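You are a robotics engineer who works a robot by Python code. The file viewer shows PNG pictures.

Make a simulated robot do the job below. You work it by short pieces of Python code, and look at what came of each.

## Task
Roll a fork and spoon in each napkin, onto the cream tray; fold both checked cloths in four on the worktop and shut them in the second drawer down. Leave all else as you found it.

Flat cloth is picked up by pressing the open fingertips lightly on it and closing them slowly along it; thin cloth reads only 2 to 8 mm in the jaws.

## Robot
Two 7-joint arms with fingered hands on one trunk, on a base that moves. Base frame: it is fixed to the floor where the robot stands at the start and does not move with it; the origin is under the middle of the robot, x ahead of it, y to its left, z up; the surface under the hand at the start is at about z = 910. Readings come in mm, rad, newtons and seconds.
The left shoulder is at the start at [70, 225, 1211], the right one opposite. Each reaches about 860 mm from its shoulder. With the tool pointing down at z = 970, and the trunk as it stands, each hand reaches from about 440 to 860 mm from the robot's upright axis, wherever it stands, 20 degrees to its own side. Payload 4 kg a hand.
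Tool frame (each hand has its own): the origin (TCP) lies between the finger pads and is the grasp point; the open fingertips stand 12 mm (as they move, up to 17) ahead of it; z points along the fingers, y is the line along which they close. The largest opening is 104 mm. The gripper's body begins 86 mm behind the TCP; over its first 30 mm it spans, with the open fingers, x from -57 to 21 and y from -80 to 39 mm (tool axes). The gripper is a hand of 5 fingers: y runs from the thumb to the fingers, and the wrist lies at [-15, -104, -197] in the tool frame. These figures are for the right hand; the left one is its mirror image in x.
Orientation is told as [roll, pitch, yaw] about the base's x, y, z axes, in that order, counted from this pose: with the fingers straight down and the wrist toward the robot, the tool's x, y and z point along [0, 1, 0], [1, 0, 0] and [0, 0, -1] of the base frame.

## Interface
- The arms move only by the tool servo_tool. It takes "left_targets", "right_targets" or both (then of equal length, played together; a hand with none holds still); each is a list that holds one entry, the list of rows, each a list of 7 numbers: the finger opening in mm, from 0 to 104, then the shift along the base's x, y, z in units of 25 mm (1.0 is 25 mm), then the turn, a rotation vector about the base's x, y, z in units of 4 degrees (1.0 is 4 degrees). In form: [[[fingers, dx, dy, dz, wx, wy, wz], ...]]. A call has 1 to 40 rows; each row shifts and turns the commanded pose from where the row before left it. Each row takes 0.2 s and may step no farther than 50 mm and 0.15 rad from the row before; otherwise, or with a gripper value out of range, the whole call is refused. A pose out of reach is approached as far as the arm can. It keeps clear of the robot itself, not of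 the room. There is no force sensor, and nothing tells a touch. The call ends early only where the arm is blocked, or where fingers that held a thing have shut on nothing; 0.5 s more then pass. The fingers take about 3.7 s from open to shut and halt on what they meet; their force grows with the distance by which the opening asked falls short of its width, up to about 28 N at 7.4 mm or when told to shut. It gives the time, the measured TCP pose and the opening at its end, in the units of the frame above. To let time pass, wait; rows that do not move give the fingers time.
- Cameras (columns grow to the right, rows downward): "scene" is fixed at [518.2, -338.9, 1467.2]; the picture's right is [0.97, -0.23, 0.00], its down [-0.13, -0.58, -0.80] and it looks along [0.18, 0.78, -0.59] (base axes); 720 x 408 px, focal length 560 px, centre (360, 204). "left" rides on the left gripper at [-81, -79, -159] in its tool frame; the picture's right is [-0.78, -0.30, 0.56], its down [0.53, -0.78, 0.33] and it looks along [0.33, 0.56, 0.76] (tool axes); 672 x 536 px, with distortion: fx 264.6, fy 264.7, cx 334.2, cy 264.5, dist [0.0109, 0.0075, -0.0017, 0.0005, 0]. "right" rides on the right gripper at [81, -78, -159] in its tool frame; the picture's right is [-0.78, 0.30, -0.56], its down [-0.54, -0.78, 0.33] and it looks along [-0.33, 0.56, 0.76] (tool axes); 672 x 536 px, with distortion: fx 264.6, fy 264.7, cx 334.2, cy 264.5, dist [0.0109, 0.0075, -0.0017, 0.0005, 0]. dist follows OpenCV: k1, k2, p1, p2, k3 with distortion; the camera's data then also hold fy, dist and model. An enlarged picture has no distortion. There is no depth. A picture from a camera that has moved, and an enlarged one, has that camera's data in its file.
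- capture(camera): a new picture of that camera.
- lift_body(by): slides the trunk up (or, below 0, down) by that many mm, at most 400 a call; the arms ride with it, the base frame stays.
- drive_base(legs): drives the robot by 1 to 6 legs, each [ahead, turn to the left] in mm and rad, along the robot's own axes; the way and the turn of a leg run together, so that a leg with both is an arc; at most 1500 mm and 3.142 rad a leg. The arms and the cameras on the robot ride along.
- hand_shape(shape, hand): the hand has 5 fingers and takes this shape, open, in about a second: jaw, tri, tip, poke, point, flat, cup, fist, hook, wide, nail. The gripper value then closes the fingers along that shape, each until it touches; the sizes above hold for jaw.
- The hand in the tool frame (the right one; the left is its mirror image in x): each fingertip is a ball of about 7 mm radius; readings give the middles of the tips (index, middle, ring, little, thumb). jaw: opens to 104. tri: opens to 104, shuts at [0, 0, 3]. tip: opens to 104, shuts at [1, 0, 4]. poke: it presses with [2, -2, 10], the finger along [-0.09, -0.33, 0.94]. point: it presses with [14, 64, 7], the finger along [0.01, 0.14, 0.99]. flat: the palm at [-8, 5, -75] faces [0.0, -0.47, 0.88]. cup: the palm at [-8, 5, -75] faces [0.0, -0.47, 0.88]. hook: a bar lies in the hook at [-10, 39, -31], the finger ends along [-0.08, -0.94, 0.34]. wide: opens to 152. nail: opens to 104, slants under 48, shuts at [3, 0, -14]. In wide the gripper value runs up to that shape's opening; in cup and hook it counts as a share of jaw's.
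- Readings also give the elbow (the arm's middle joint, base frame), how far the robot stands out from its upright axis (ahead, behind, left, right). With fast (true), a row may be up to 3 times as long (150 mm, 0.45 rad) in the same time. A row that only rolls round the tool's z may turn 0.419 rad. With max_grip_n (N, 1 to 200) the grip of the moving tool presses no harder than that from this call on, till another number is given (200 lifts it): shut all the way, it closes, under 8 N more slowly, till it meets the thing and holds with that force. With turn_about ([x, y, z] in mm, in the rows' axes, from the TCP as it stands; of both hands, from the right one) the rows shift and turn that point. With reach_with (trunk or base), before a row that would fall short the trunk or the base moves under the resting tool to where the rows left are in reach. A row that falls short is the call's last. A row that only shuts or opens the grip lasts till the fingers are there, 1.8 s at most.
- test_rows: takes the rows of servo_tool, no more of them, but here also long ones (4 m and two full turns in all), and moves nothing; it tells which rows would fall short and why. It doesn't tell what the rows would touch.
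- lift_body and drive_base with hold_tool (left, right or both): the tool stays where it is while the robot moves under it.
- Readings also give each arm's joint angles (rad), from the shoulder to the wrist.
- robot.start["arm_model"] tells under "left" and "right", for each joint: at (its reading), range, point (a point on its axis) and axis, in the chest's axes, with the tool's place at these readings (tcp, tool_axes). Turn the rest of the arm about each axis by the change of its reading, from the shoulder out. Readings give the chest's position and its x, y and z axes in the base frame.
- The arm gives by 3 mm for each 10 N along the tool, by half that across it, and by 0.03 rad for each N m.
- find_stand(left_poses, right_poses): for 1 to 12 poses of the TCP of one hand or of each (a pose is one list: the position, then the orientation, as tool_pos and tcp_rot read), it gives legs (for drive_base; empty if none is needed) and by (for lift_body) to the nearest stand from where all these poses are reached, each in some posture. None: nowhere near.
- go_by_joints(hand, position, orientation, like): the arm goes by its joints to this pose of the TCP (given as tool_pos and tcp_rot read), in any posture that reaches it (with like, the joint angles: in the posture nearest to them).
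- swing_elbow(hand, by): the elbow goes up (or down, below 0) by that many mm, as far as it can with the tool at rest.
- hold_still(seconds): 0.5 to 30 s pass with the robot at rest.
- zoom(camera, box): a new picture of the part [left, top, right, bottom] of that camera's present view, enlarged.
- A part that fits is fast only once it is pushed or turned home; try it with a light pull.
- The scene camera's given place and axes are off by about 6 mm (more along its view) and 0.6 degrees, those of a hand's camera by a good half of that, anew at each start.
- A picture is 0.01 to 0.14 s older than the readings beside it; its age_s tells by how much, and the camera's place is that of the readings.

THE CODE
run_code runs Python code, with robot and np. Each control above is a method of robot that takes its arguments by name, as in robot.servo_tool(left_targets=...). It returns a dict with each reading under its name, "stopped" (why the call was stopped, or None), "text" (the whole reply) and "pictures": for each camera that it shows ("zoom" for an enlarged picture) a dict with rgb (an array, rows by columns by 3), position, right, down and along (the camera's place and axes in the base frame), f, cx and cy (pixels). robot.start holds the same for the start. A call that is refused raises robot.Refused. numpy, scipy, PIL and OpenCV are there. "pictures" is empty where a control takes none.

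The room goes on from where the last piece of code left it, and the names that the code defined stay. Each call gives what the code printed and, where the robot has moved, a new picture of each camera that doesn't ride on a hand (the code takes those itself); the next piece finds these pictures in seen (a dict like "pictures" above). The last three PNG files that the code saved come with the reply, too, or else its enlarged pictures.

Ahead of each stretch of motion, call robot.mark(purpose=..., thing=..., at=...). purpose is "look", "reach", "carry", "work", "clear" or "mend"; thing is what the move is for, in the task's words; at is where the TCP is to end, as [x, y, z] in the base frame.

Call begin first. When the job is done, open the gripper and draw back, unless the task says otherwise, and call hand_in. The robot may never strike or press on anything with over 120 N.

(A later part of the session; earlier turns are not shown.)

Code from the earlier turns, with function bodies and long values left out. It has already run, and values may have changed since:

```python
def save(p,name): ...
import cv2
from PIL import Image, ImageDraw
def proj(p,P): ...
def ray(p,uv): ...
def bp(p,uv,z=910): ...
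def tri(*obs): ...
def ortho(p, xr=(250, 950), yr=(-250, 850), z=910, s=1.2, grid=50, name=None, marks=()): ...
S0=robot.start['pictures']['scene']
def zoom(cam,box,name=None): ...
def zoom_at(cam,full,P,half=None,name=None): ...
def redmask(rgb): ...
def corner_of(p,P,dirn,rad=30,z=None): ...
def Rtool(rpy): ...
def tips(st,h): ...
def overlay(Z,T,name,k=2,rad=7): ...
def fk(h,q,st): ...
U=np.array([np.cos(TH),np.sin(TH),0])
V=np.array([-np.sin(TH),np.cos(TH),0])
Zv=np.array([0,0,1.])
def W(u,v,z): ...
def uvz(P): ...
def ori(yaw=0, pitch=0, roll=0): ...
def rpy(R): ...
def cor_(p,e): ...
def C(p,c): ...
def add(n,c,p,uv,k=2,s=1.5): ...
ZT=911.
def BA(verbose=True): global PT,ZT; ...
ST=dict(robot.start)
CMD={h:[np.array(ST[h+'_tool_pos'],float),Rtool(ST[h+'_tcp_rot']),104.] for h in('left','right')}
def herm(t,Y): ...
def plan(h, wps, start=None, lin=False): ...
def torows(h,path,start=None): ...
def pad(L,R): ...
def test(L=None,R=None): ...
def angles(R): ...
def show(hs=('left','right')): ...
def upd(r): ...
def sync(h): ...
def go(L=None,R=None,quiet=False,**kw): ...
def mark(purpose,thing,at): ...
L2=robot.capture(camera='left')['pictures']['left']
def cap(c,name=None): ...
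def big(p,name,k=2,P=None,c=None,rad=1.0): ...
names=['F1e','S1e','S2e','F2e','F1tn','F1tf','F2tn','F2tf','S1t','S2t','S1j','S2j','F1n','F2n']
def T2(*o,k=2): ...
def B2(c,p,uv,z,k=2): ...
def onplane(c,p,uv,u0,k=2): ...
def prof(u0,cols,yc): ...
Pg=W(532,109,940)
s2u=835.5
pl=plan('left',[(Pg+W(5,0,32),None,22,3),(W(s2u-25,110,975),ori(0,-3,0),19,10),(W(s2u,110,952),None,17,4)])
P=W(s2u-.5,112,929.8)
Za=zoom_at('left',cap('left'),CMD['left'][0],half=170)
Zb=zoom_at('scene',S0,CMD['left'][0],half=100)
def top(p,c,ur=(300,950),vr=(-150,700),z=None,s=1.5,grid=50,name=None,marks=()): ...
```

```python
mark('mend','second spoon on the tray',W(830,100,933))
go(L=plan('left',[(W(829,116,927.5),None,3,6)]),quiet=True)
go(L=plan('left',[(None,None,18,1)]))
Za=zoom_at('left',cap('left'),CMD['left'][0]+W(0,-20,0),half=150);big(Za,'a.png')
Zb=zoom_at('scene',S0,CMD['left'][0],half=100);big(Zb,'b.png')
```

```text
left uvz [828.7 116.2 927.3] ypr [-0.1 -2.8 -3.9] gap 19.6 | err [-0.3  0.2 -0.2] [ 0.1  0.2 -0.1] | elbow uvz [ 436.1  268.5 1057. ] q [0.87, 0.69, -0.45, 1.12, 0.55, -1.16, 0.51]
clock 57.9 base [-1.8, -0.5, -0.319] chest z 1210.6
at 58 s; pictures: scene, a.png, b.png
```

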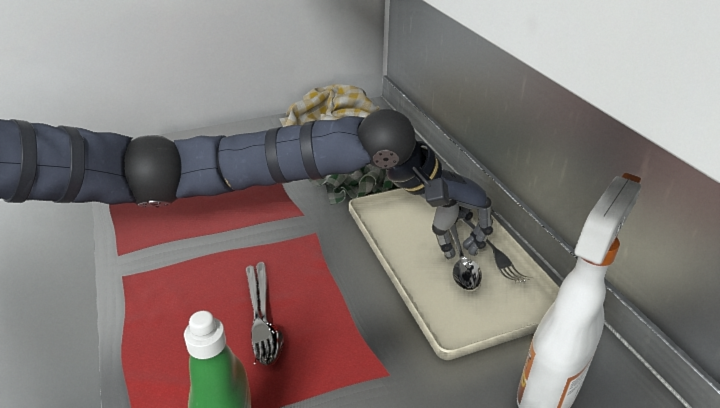

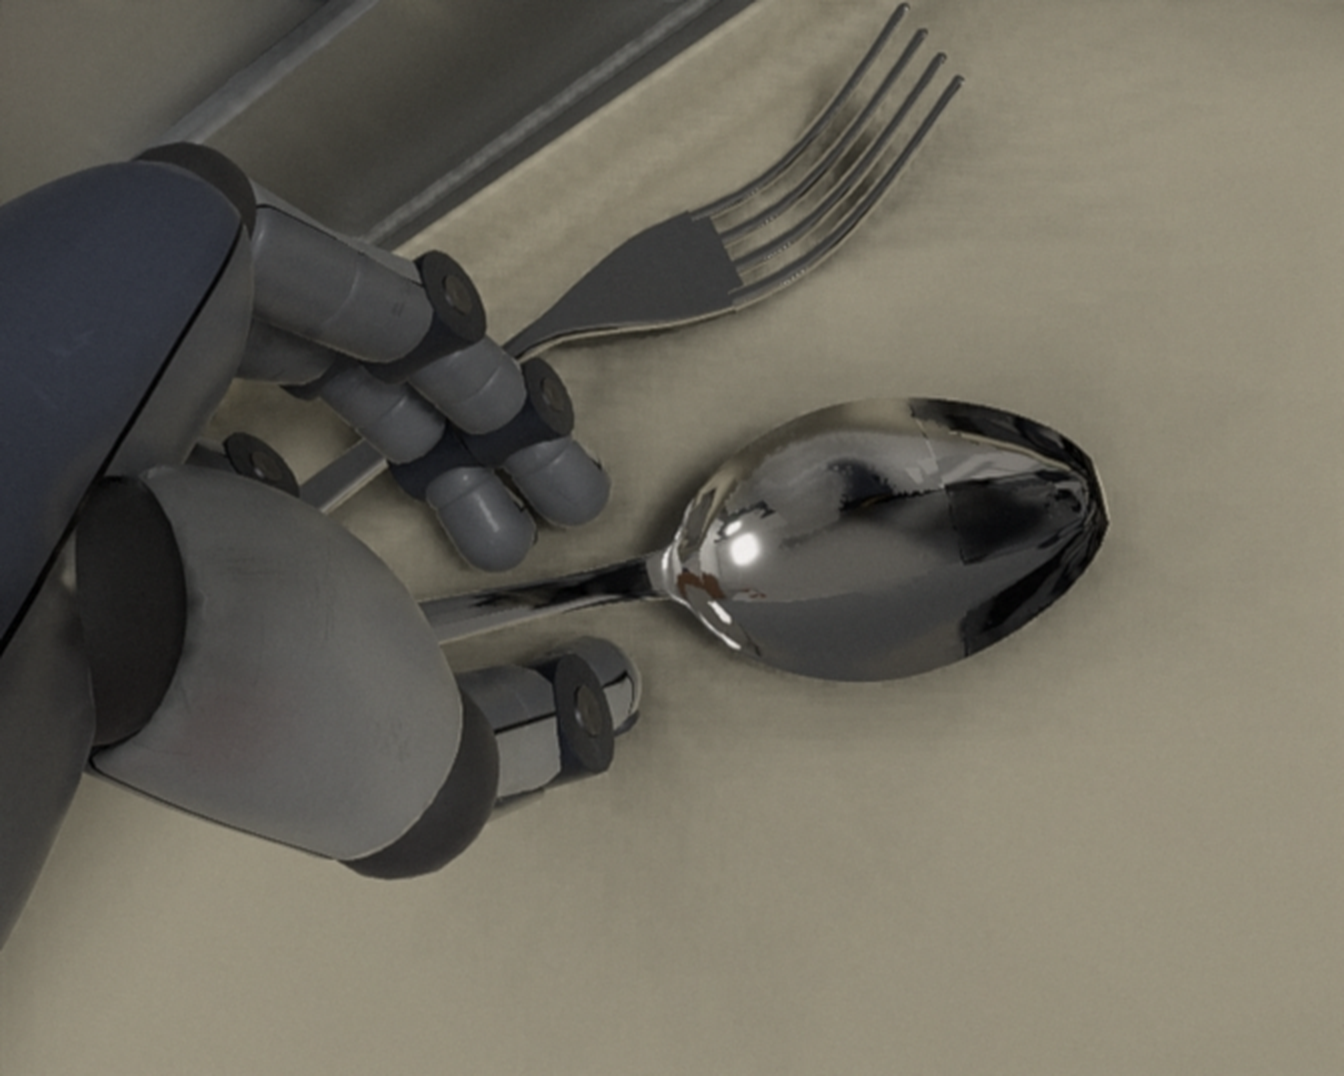

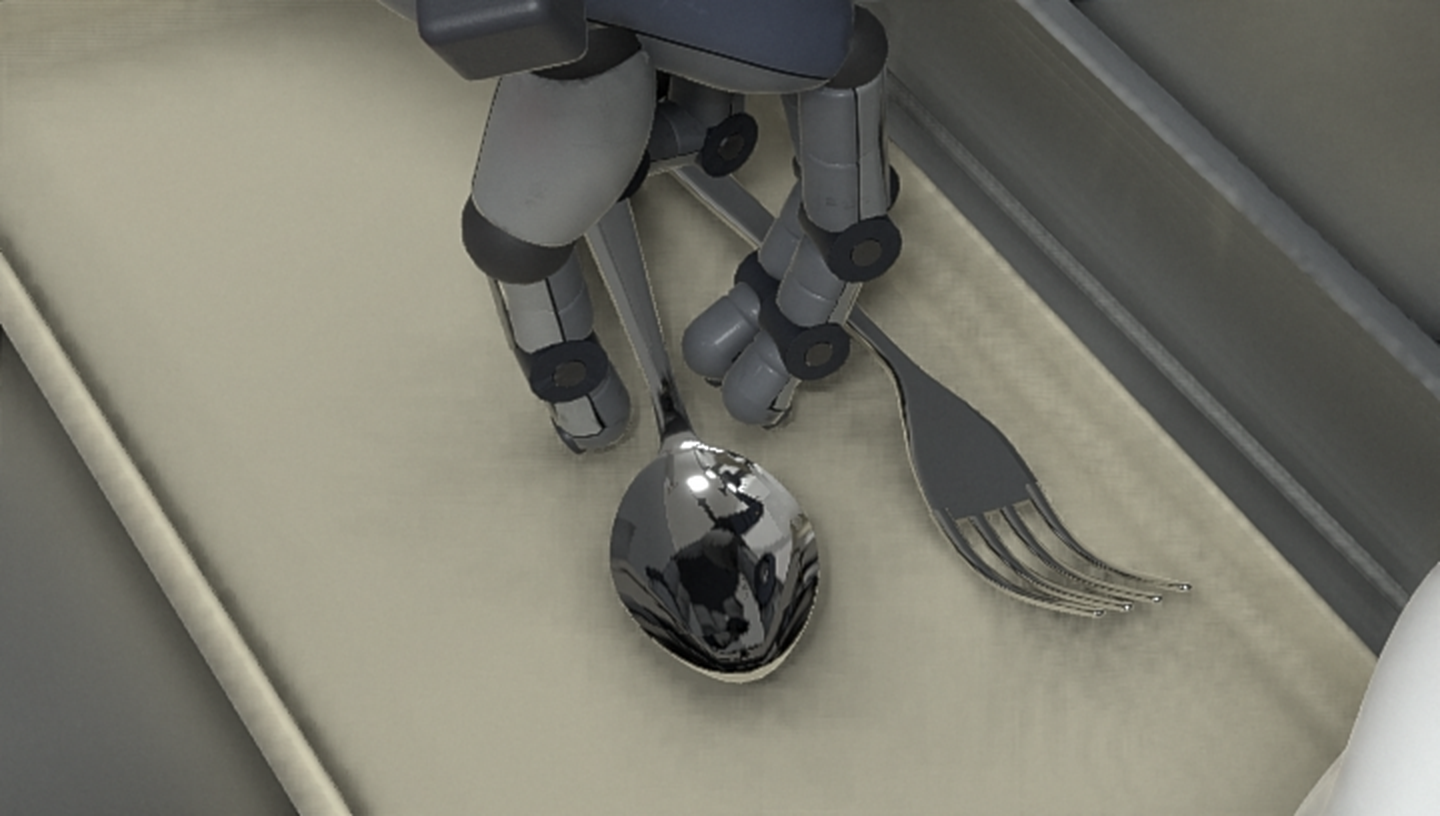

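```python
t_=T2(('left',Za,(1103,497)),('scene',Zb,(745,672)));j_=T2(('left',Za,(668,575)),('scene',Zb,(682,443)))
print(t_,j_)
d=(j_[0]-t_[0])[:2];d/=np.linalg.norm(d);print(d,np.degrees(np.arctan2(-d[0],d[1])))
print(B2('left',Za,(430,622),929.5),B2('scene',Zb,(612,230),923))
```

```text
(array([800.2,  36.9, 929.4]), array([0., 0.])) (array([819.1,  95. , 931.3]), array([0.2, 0.2]))
[0.3 1. ] -18.065416641287687
[833.2 138.1 929.5] [844.5 167.9 923. ]
at 58 s; pictures: none, as the robot has not moved
```

```python
P=W(823.5,109,932)
go(L=plan('left',[(P,ori(-18,-2,-4),18,4)]),quiet=True)
go(L=plan('left',[(None,None,3,4),(None,None,3,2)],lin=True),max_grip_n=6);print(ST['left_fingertips'])
mark('carry','second spoon to the left napkin',W(530,432,928))
go(L=plan('left',[(P+[0,0,4],None,3,2),(P+W(-8,0,40),None,3,4)]));print(ST['left_fingertips'])
Za=zoom_at('left',cap('left'),CMD['left'][0],half=170);big(Za,'a.png')
Zb=zoom_at('scene',S0,CMD['left'][0],half=100);big(Zb,'b.png')
```

```text
left uvz [823.8 109.  931.7] ypr [-18.1  -2.1  -3.9] gap 9.0 | err [ 0.3  0.  -0.3] [ 0.1 -0.1 -0.1] | elbow uvz [ 438.8  274.2 1065. ] q [0.9, 0.71, -0.43, 1.05, 0.81, -1.12, 0.1]
clock 61.9 base [-1.8, -0.5, -0.319] chest z 1210.5
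[[-8.2, 11.7, 3.7], [7.9, 10.1, 3.3], [24.8, -6.3, -64.2], [37.1, -6.7, -69.7], [-0.2, -7.4, 1.9]]
left uvz [815.5 110.1 972.1] ypr [-18.   -2.2  -3.9] gap 9.0 | err [0.  1.1 0.1] [ 0.1 -0.2  0. ] | elbow uvz [ 440.8  282.  1076. ] q [0.92, 0.75, -0.42, 1.14, 0.82, -1.22, 0.14]
clock 63.4 base [-1.8, -0.5, -0.319] chest z 1210.5
[[-8.2, 11.7, 3.7], [7.9, 10.1, 3.3], [25.0, -5.1, -65.2], [36.8, -4.7, -71.7], [-0.2, -7.4, 1.9]]
at 63 s; pictures: scene, a.png, b.png
```

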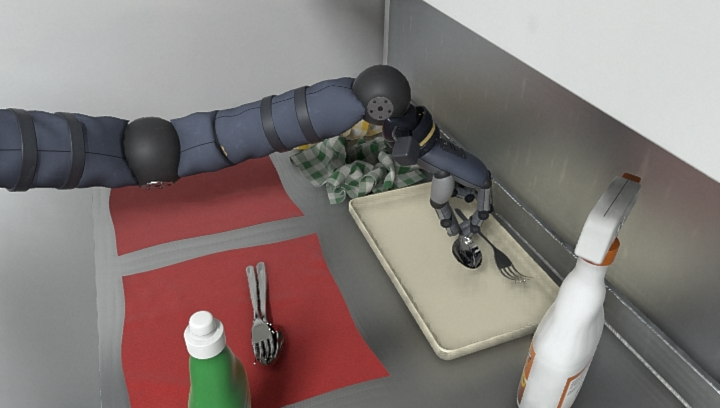

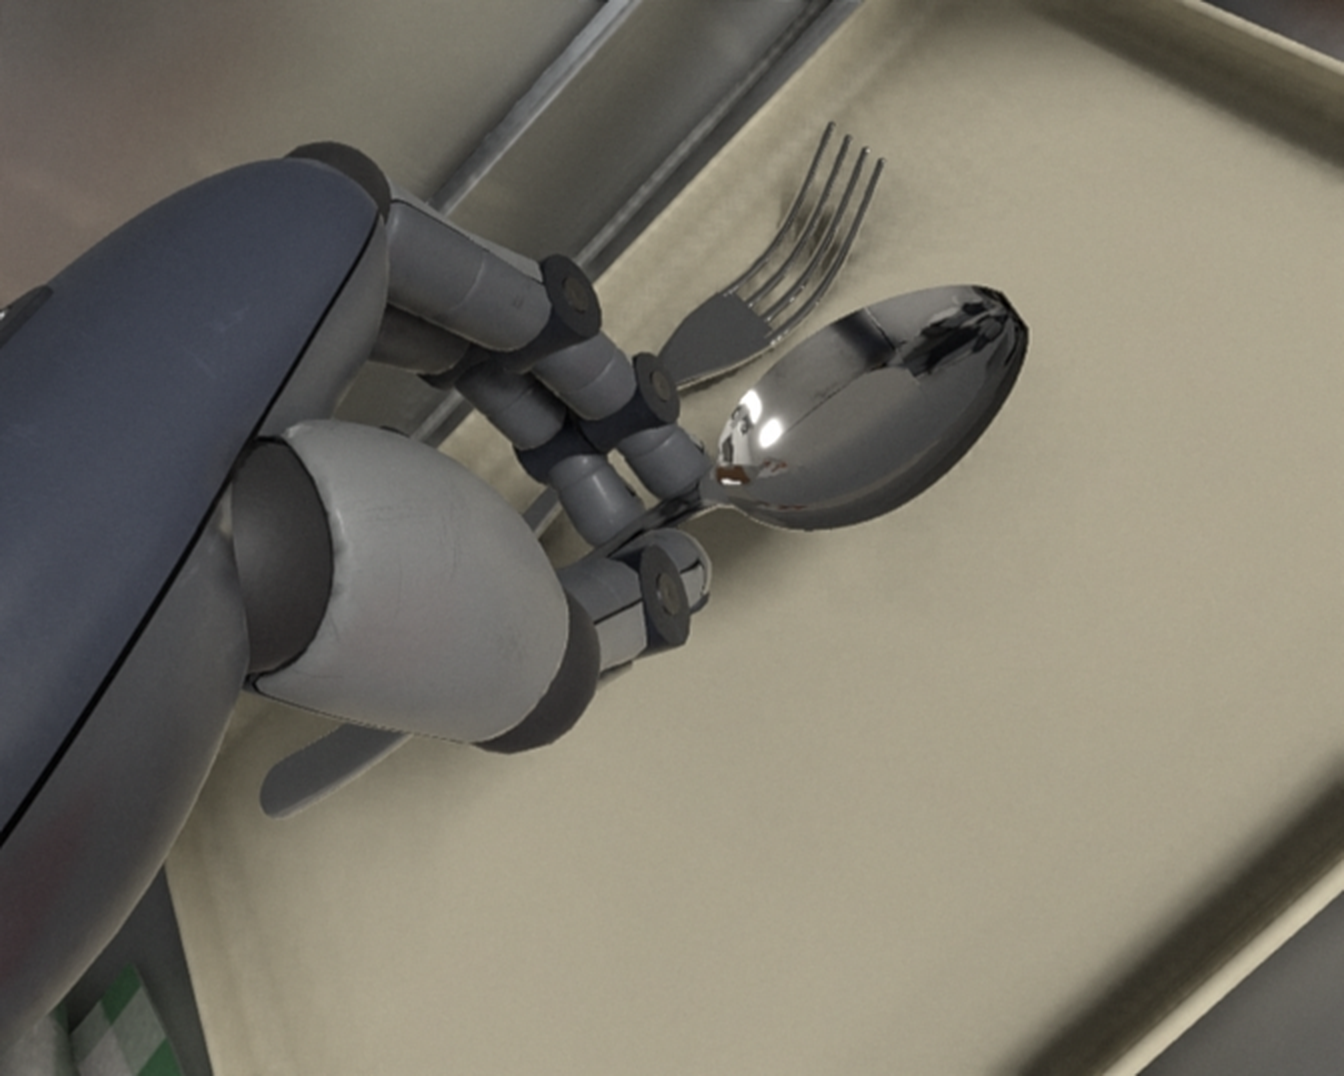

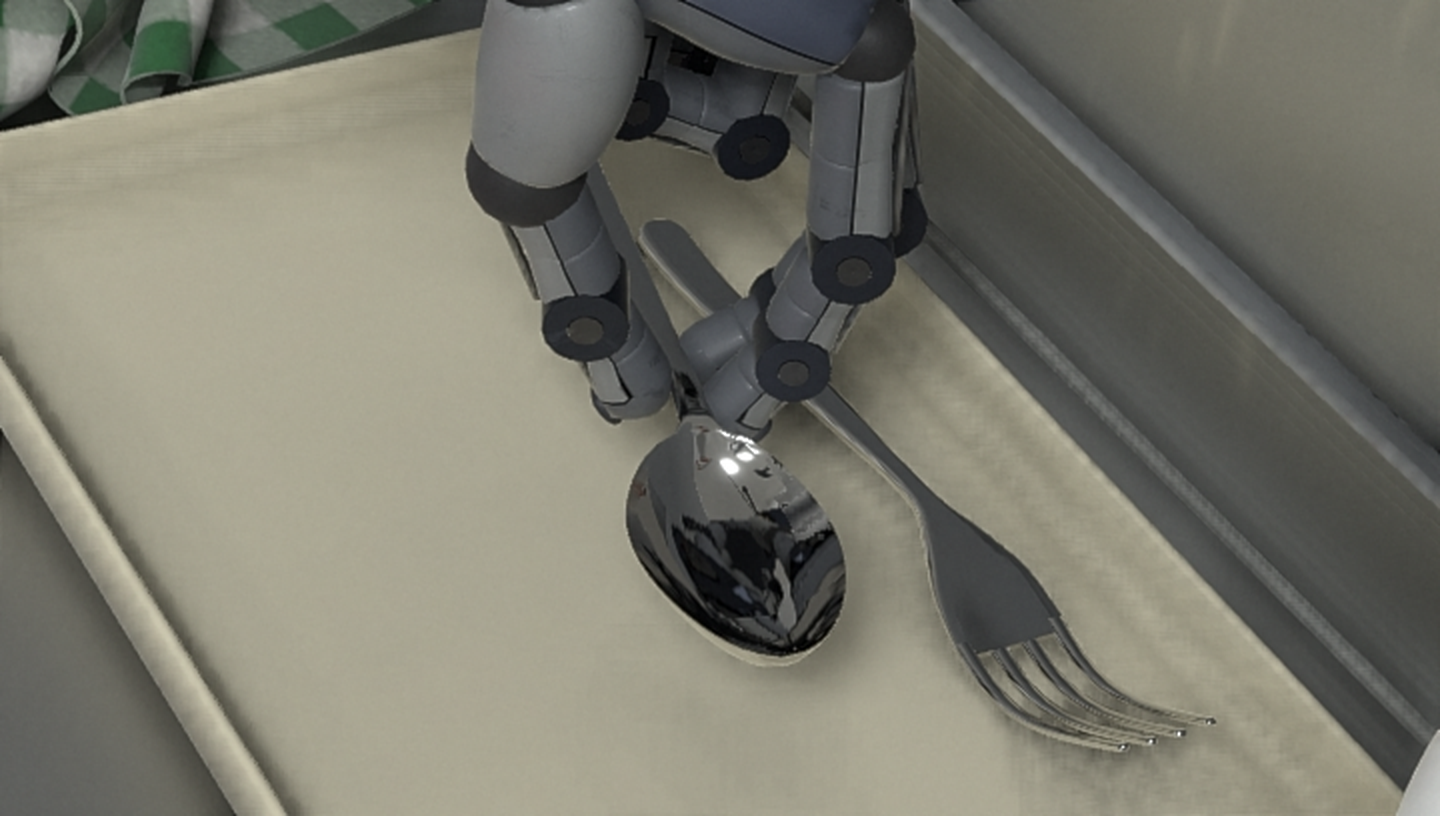

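```python
Pg=W(530,421,929.5)
pl=plan('left',[(W(740,170,995),ori(-14,-2,-4),3,5),(Pg+W(12,-12,35),ori(0,-2,-4),3,11),(Pg,None,3,5)])
test(L=pl)
go(L=pl)
mark('clear','second spoon on the left napkin',Pg+W(0,0,35))
go(L=plan('left',[(None,None,22,1)]),quiet=True)
f2u=875.0
pl=plan('left',[(Pg+W(3,-2,30),None,22,3),(W(f2u-45,150,985),ori(0,-4,-2),19,14),(W(f2u,118,950),ori(0,-4,0),17,5)])
test(L=pl)
mark('reach','second fork on the tray',W(f2u,118,927))
go(L=pl)
Zs=zoom_at('scene',S0,W(535,435,920),half=70);big(Zs,'b.png')
Za=zoom_at('left',cap('left'),W(f2u,100,930),half=120);big(Za,'c.png',P=[PT[n] for n in names],c='left')
```

```text
every row is in reach
left uvz [529.7 421.7 928.7] ypr [-0.1 -2.1 -3.8] gap 7.6 | err [-0.3  0.7 -0.8] [ 0.2 -0.1 -0.1] | elbow uvz [133.5 426.6 999. ] q [-0.59, 0.66, 1.09, 1.96, 1.02, -1.33, 0.0]
clock 67.9 base [-1.8, -0.5, -0.319] chest z 1210.7
every row is in reach
left uvz [874.6 118.  949.7] ypr [-0.1 -3.9 -0.1] gap 18.9 | err [-0.4  0.  -0.3] [-0.1  0.1 -0.1] | elbow uvz [ 463.8  224.6 1092. ] q [1.07, 0.59, -0.49, 0.82, 0.48, -1.1, 0.38]
clock 74.3 base [-1.8, -0.5, -0.319] chest z 1210.0
at 74 s; pictures: scene, b.png, c.png
```

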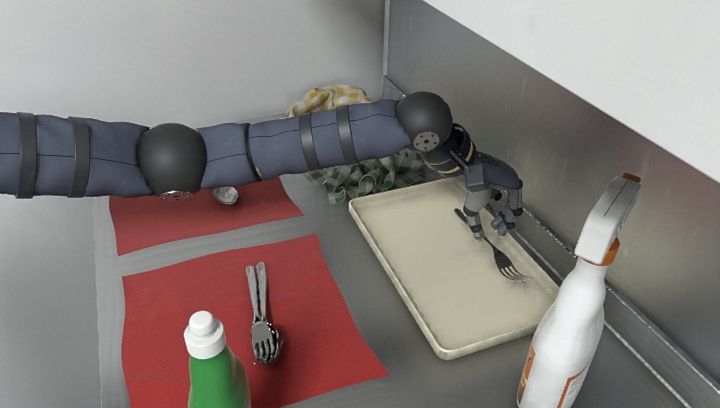

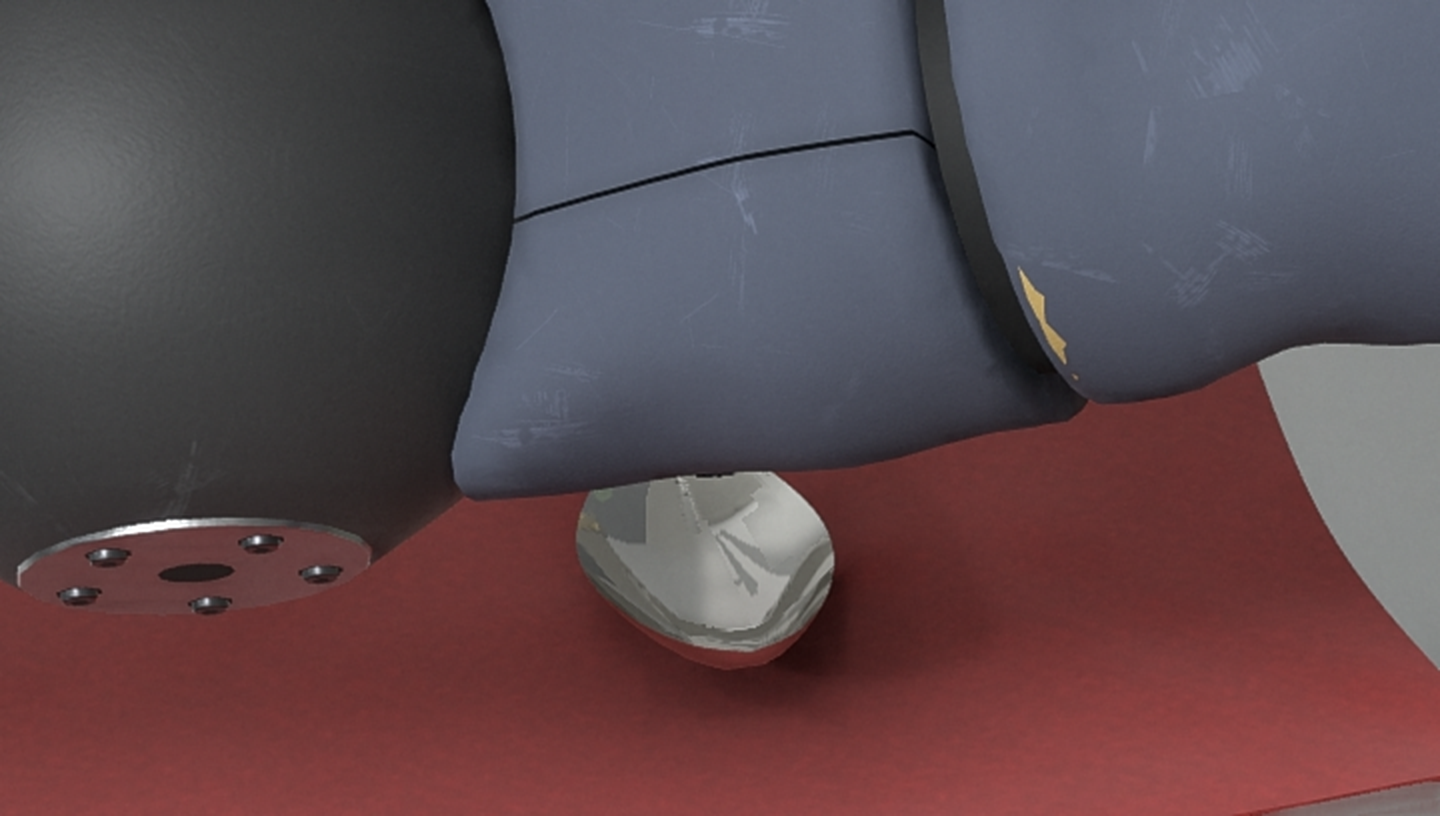

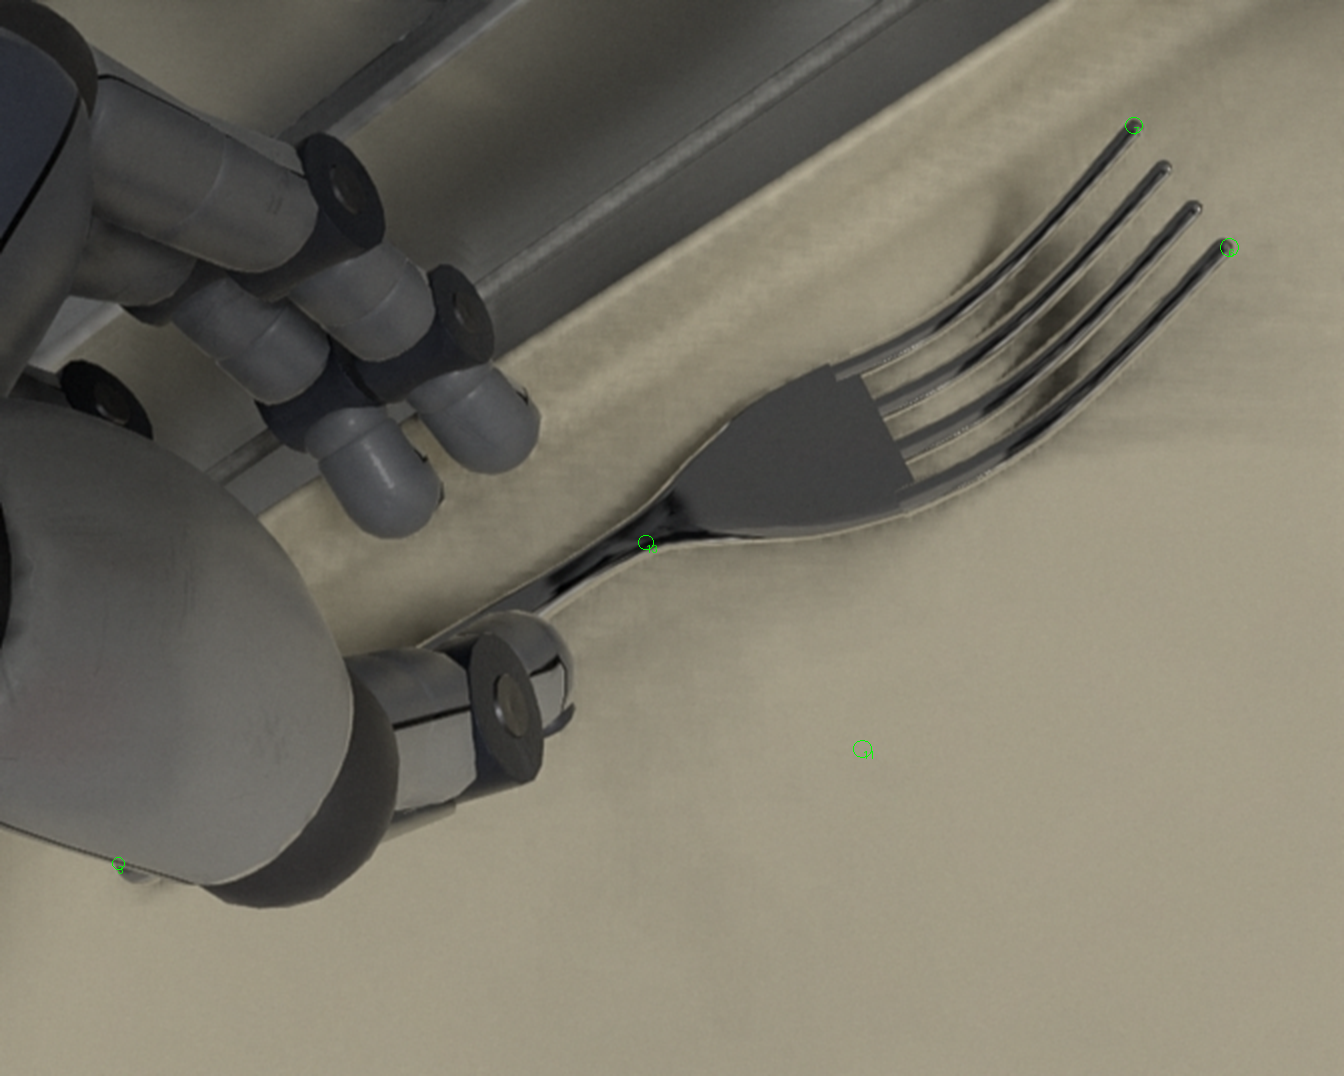

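```python
P=W(876,117,926.8)
go(L=plan('left',[(P,ori(0,-3,0),17,4)]))
go(L=plan('left',[(None,None,3,4),(None,None,3,2)],lin=True),max_grip_n=6);print(ST['left_fingertips'])
mark('carry','second fork to the left napkin',W(530,440,940))
go(L=plan('left',[(P+[0,0,4],None,3,2),(P+W(-15,0,40),None,3,4)]));print(ST['left_fingertips'])
Za=zoom_at('left',cap('left'),CMD['left'][0],half=170);big(Za,'a.png')
print('spoon2 tip',B2('scene',Zs,(735,648),ZT+15),'bowl sides',B2('scene',Zs,(578,535),ZT+16),B2('scene',Zs,(835,560),ZT+16))
```

```text
left uvz [875.7 117.7 927.7] ypr [-0.1 -3.   0.2] gap 18.2 | err [-0.3  0.7  0.9] [ 0.2  0.  -0.1] | elbow uvz [ 463.9  217.6 1089. ] q [1.07, 0.57, -0.5, 0.75, 0.47, -1.06, 0.36]
clock 75.6 base [-1.8, -0.5, -0.319] chest z 1210.0
left uvz [876.1 117.  926.4] ypr [-0.1 -2.9  0.2] gap 12.2 | err [ 0.1  0.  -0.4] [ 0.2  0.1 -0.1] | elbow uvz [ 463.8  216.6 1089. ] q [1.07, 0.56, -0.5, 0.75, 0.47, -1.05, 0.36]
clock 77.3 base [-1.8, -0.5, -0.319] chest z 1210.0
[[-9.2, 11.3, 3.4], [9.2, 9.7, 2.4], [25.0, -6.2, -65.4], [36.9, -5.4, -69.7], [-1.3, -8.4, 1.8]]
STOPPED stopped in row 6 (left hand): the held thing left the tool; the commanded pose is now the measured one
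clock: 79.2
left_tool_pos: [839.2, 224.9, 966.1]
left_tcp_rot: [0.003, -0.051, 0.124]
left_finger_gap: 9.0
left_shape: tri
left_fingertips: [[-9.2, 11.3, 3.4], [9.4, 8.6, 3.0], [25.4, -7.0, -56.3], [36.3, -8.5, -62.0], [0.1, -9.4, 1.8]]
left_joint angles: [1.051, 0.62, -0.478, 0.925, 0.48, -1.196, 0.401]
left_elbow: [428.0, 291.0, 1089.0]
right_tool_pos: [357.7, -339.0, 1109.6]
right_tcp_rot: [-0.002, 0.002, 0.417]
right_finger_gap: 103.7
right_shape: jaw
right_fingertips: [[6.6, 58.2, 2.2], [-11.1, 58.4, 3.9], [-27.9, 59.1, -0.5], [-42.5, 57.5, -19.0], [-0.3, -58.9, 1.8]]
right_joint angles: [1.435, 1.206, -1.065, 2.19, -1.553, 1.285, -2.876]
right_elbow: [31.0, -564.0, 1202.0]
left joints allow a turn about the tool's z of: [0.873, -0.873]
trunk travel left (down, up): [-705.0, 235.0]
robot x, y, heading: [-1.8, -0.5, -0.319]
stands out: [770.0, 270.0, 540.0, 600.0]
chest position: [0.2, -0.1, 1210.0]
chest axes: [[0.9507, -0.3102, -0.0002], [0.3102, 0.9507, 0.0], [0.0002, -0.0001, 1.0]]
stopped in row 6 (left hand): the held thing left the tool; the commanded pose is now the measured one
left uvz [860.8 117.9 966.1] ypr [-0.1 -2.9  0.2] gap 9.0 | err [-0.2  0.9 -0.7] [ 0.2  0.1 -0.1] | elbow uvz [ 461.1  235.1 1089. ] q [1.05, 0.62, -0.48, 0.92, 0.48, -1.2, 0.4]
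right uvz [ 312.4 -381.2 1109.6] ypr [16.7  0.1 -0.1] gap 103.7 | err [0.2 0.4 0.1] [0. 0. 0.] | elbow uvz [ -39.9 -563.4 1202. ] q [1.44, 1.21, -1.06, 2.19, -1.55, 1.28, -2.88]
clock 79.2 base [-1.8, -0.5, -0.319] chest z 1210.0
Traceback (most recent call last):
  File "code32", line 5, in <module>
    go(L=plan('left',[(P+[0,0,4],None,3,2),(P+W(-15,0,40),None,3,4)]));print(ST['left_fingertips'])
    ~~^^^^^^^^^^^^^^^^^^^^^^^^^^^^^^^^^^^^^^^^^^^^^^^^^^^^^^^^^^^^^^^^
  File "code9", line 58, in go
    print('STOPPED',r['stopped']);print(r['text']);show();raise RuntimeError('stopped')
                                                          ^^^^^^^^^^^^^^^^^^^^^^^^^^^^^
RuntimeError: stopped
at 79 s; pictures: scene
```

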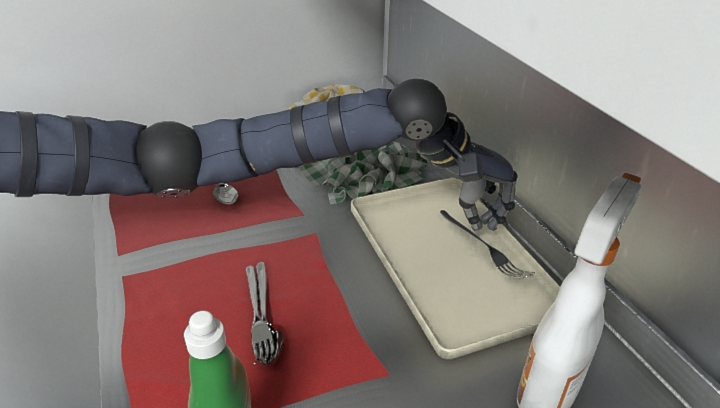

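```python
sync('left');CMD['left'][2]=3
L6=cap('left');Za=zoom_at('left',L6,W(868,100,925),half=150);big(Za,'a.png')
Zb=zoom_at('scene',S0,W(868,120,925),half=85);big(Zb,'b.png')
print('spoon2 tip',B2('scene',Zs,(735,648),ZT+15),'bowl sides',B2('scene',Zs,(578,535),ZT+16),B2('scene',Zs,(835,560),ZT+16))
```

```text
spoon2 tip [532.7 343.3 928. ] bowl sides [514.7 380.8 929. ] [551.8 359.8 929. ]
at 79 s; pictures: a.png, b.png
```

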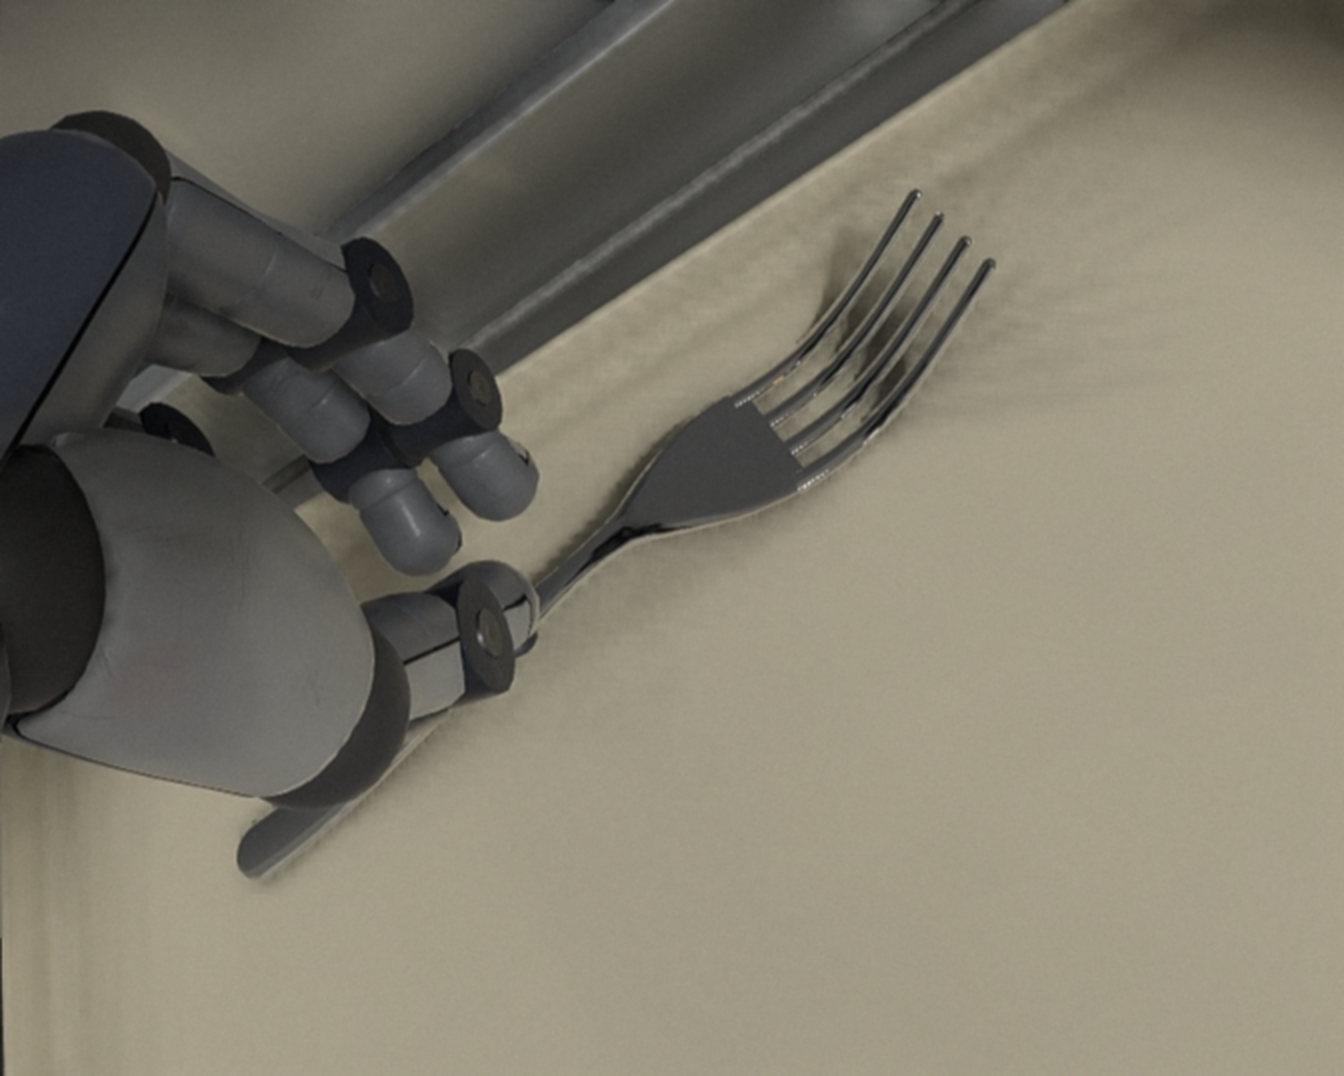

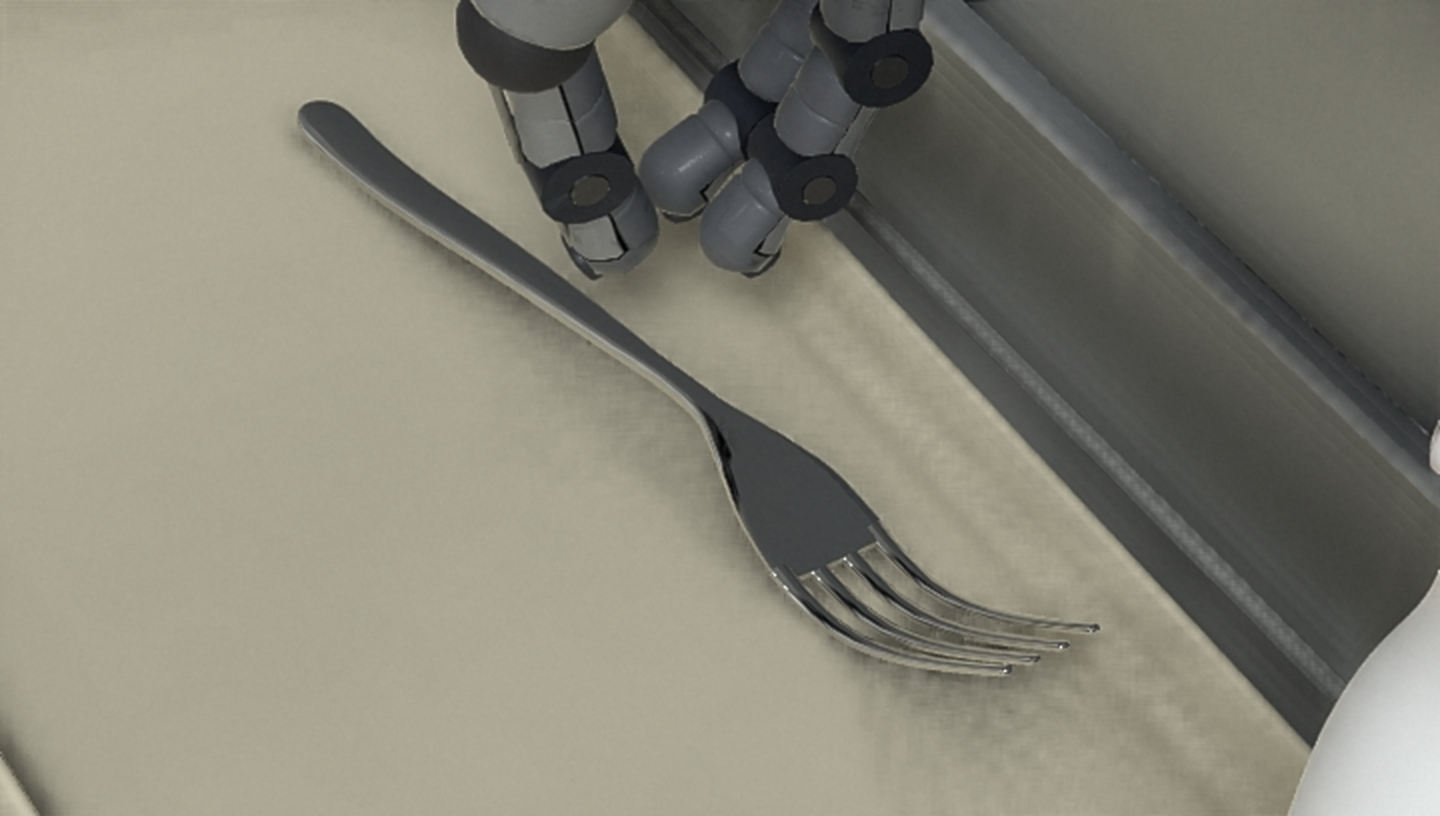

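```python
e_=T2(('left',Za,(245,868)),('scene',Zb,(313,106)));n_=T2(('left',Za,(628,526)),('scene',Zb,(712,408)))
print(e_,n_,T2(('left',Za,(991,262)),('scene',Zb,(1008,669))),T2(('left',Za,(917,192)),('scene',Zb,(1096,628))))
d=(e_[0]-n_[0])[:2];d/=np.linalg.norm(d);yw=np.degrees(np.arctan2(-d[0],d[1]));print(yw)
g_=n_[0][:2]+d*16;P=W(g_[0],g_[1],928.8);print(uvz(P))
mark('mend','second fork on the tray',P)
go(L=plan('left',[(P+[0,0,18],ori(yw,-3,0),18,5),(P,None,18,3)]))
go(L=plan('left',[(None,None,3,4),(None,None,3,2)],lin=True),max_grip_n=6);print(ST['left_fingertips'])
Za=zoom_at('left',cap('left'),CMD['left'][0],half=100);big(Za,'a.png')
```

```text
(array([849.8, 214.5, 922. ]), array([0.3, 0.3])) (array([867.7, 102.2, 932.3]), array([0.7, 0.7])) (array([874. ,  25.9, 937. ]), array([0.1, 0.1])) (array([893.,  29., 937.]), array([0.1, 0.1]))
9.03721762505421
[865.1 118.  928.8]
left uvz [865.2 118.7 928.2] ypr [ 9.1 -2.8  0.1] gap 17.0 | err [ 0.1  0.7 -0.6] [0.1 0.2 0.1] | elbow uvz [ 460.   218.1 1080. ] q [1.03, 0.56, -0.5, 0.84, 0.35, -1.16, 0.59]
clock 81.2 base [-1.8, -0.5, -0.319] chest z 1210.0
left uvz [865.3 118.6 928.7] ypr [ 9.1 -2.8  0.1] gap 7.6 | err [ 0.1  0.6 -0.1] [0.1 0.2 0.1] | elbow uvz [ 460.   218.1 1080. ] q [1.03, 0.56, -0.5, 0.84, 0.35, -1.16, 0.59]
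clock 83.3 base [-1.8, -0.5, -0.319] chest z 1210.0
[[-7.1, 9.9, 4.2], [8.5, 9.3, 2.8], [23.3, -6.2, -63.6], [36.1, -7.8, -67.9], [0.3, -8.6, 1.8]]
at 83 s; pictures: scene, a.png
```

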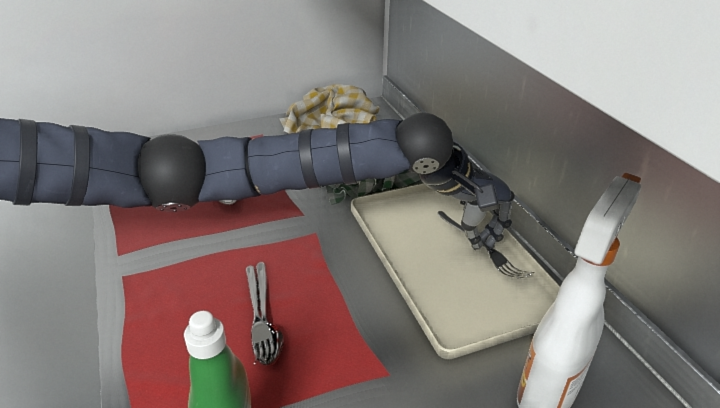

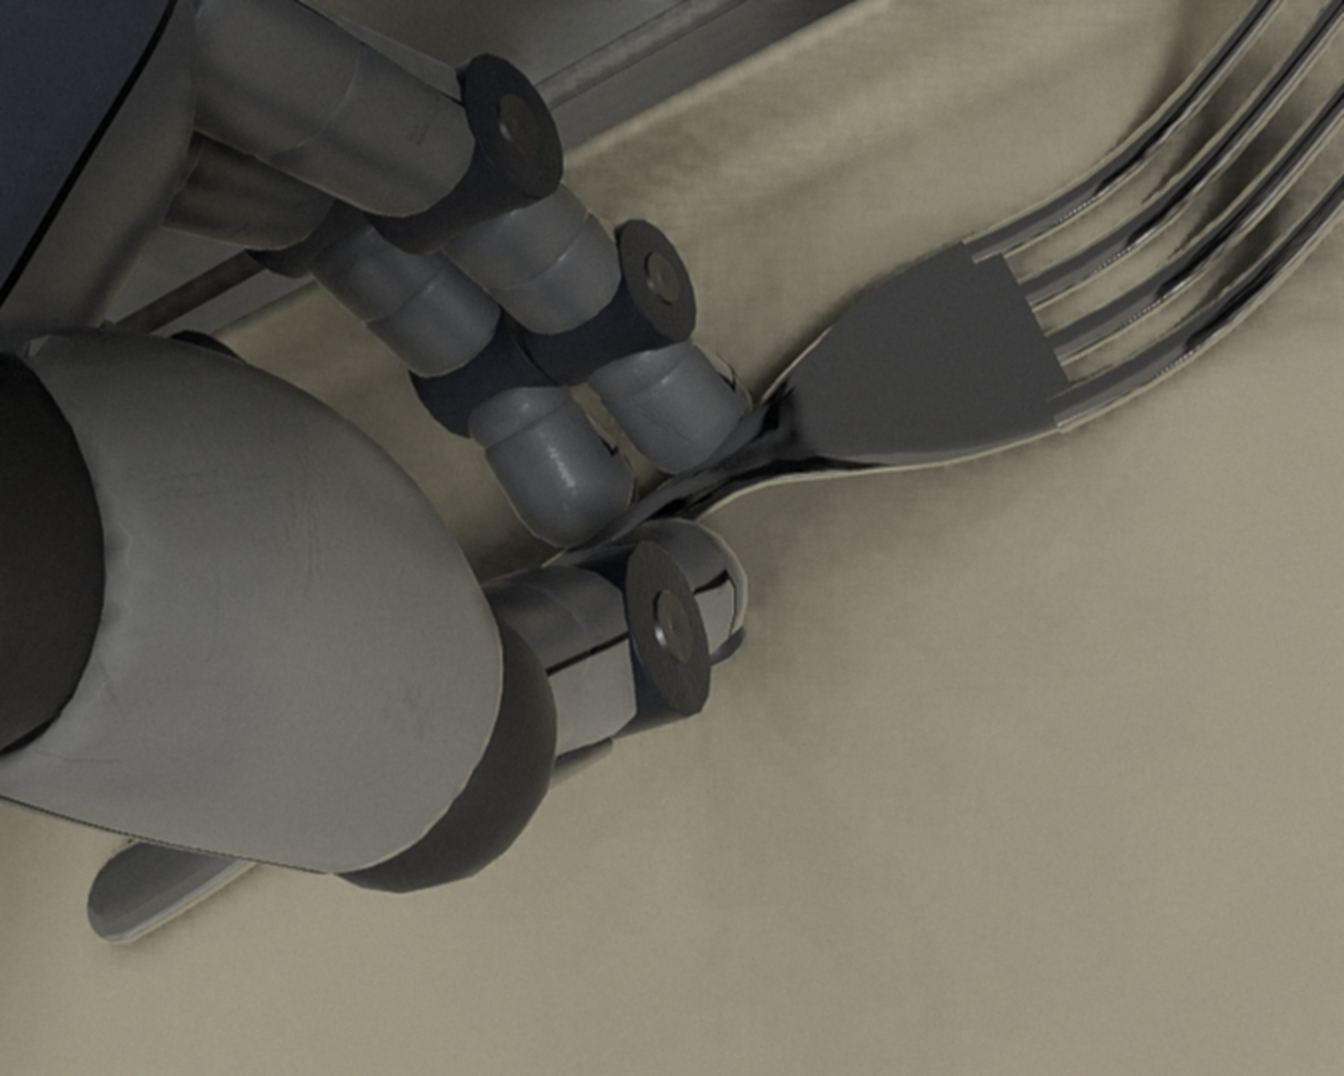

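```python
Pg=W(529,438,940)
mark('carry','second fork to the left napkin',Pg)
go(L=plan('left',[(P+[0,0,4],None,3,2),(P+W(-10,0,42),None,3,4)]));print(ST['left_fingertips'])
assert ST['left_finger_gap']>4
pl=plan('left',[(W(760,190,990),ori(5,-3,0),3,6),(Pg+W(0,0,22),ori(0,-3,0),3,13)])
go(L=pl)
Za=zoom_at('left',cap('left'),CMD['left'][0]+W(0,-10,-20),half=170);big(Za,'a.png')
Zb=zoom_at('scene',S0,W(530,435,935),half=65);big(Zb,'b.png')
```

```text
STOPPED stopped in row 6 (left hand): the held thing left the tool; the commanded pose is now the measured one
clock: 85.3
left_tool_pos: [833.4, 224.6, 971.4]
left_tcp_rot: [0.002, -0.049, 0.285]
left_finger_gap: 3.7
left_shape: tri
left_fingertips: [[-8.6, 9.2, 4.1], [8.6, 7.8, 3.7], [24.8, -7.1, -56.1], [35.8, -9.0, -62.0], [0.6, -8.8, 3.2]]
left_joint angles: [1.047, 0.6, -0.478, 0.967, 0.363, -1.283, 0.59]
left_elbow: [429.0, 285.0, 1087.0]
right_tool_pos: [357.6, -338.9, 1109.6]
right_tcp_rot: [-0.002, 0.002, 0.417]
right_finger_gap: 103.7
right_shape: jaw
right_fingertips: [[6.6, 58.2, 2.2], [-11.1, 58.4, 3.9], [-27.9, 59.1, -0.5], [-42.5, 57.5, -19.0], [-0.3, -58.9, 1.8]]
right_joint angles: [1.435, 1.206, -1.065, 2.19, -1.553, 1.285, -2.876]
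right_elbow: [31.0, -564.0, 1202.0]
left joints allow a turn about the tool's z of: [1.047, -0.873]
trunk travel left (down, up): [-705.0, 235.0]
robot x, y, heading: [-1.8, -0.5, -0.319]
stands out: [760.0, 270.0, 530.0, 600.0]
chest position: [0.2, 0.0, 1210.0]
chest axes: [[0.9507, -0.3102, -0.0001], [0.3102, 0.9507, 0.0], [0.0001, 0.0, 1.0]]
stopped in row 6 (left hand): the held thing left the tool; the commanded pose is now the measured one
left uvz [855.  118.4 971.4] ypr [ 9.1 -2.8  0.1] gap 3.7 | err [-0.2  0.3  0.6] [0.1 0.2 0.1] | elbow uvz [ 461.3  229.  1087. ] q [1.05, 0.6, -0.48, 0.97, 0.36, -1.28, 0.59]
right uvz [ 312.3 -381.  1109.6] ypr [16.7  0.1 -0.1] gap 103.7 | err [0.2 0.5 0.1] [0. 0. 0.] | elbow uvz [ -39.9 -563.4 1202. ] q [1.44, 1.21, -1.06, 2.19, -1.55, 1.28, -2.88]
clock 85.3 base [-1.8, -0.5, -0.319] chest z 1210.0
Traceback (most recent call last):
  File "code35", line 3, in <module>
    go(L=plan('left',[(P+[0,0,4],None,3,2),(P+W(-10,0,42),None,3,4)]));print(ST['left_fingertips'])
    ~~^^^^^^^^^^^^^^^^^^^^^^^^^^^^^^^^^^^^^^^^^^^^^^^^^^^^^^^^^^^^^^^^
  File "code9", line 58, in go
    print('STOPPED',r['stopped']);print(r['text']);show();raise RuntimeError('stopped')
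                                                          ^^^^^^^^^^^^^^^^^^^^^^^^^^^^^
RuntimeError: stopped
at 85 s; pictures: scene
```

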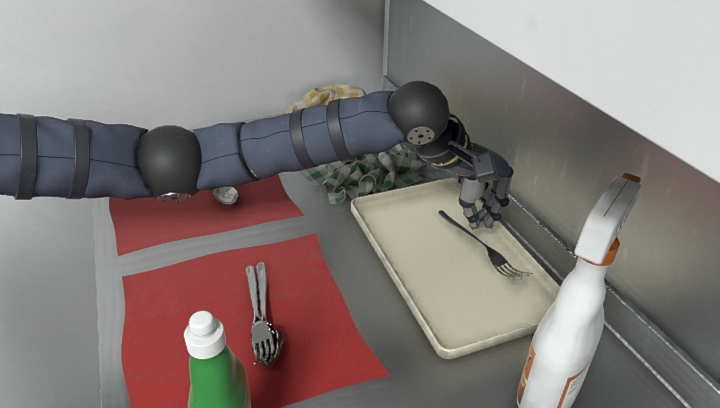

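```python
sync('left');CMD['left'][2]=3
L6=cap('left');Za=zoom_at('left',L6,W(862,100,925),half=150);big(Za,'a.png')
Zb=zoom_at('scene',S0,W(862,120,925),half=85);big(Zb,'b.png')
```

```text
at 85 s; pictures: a.png, b.png
```

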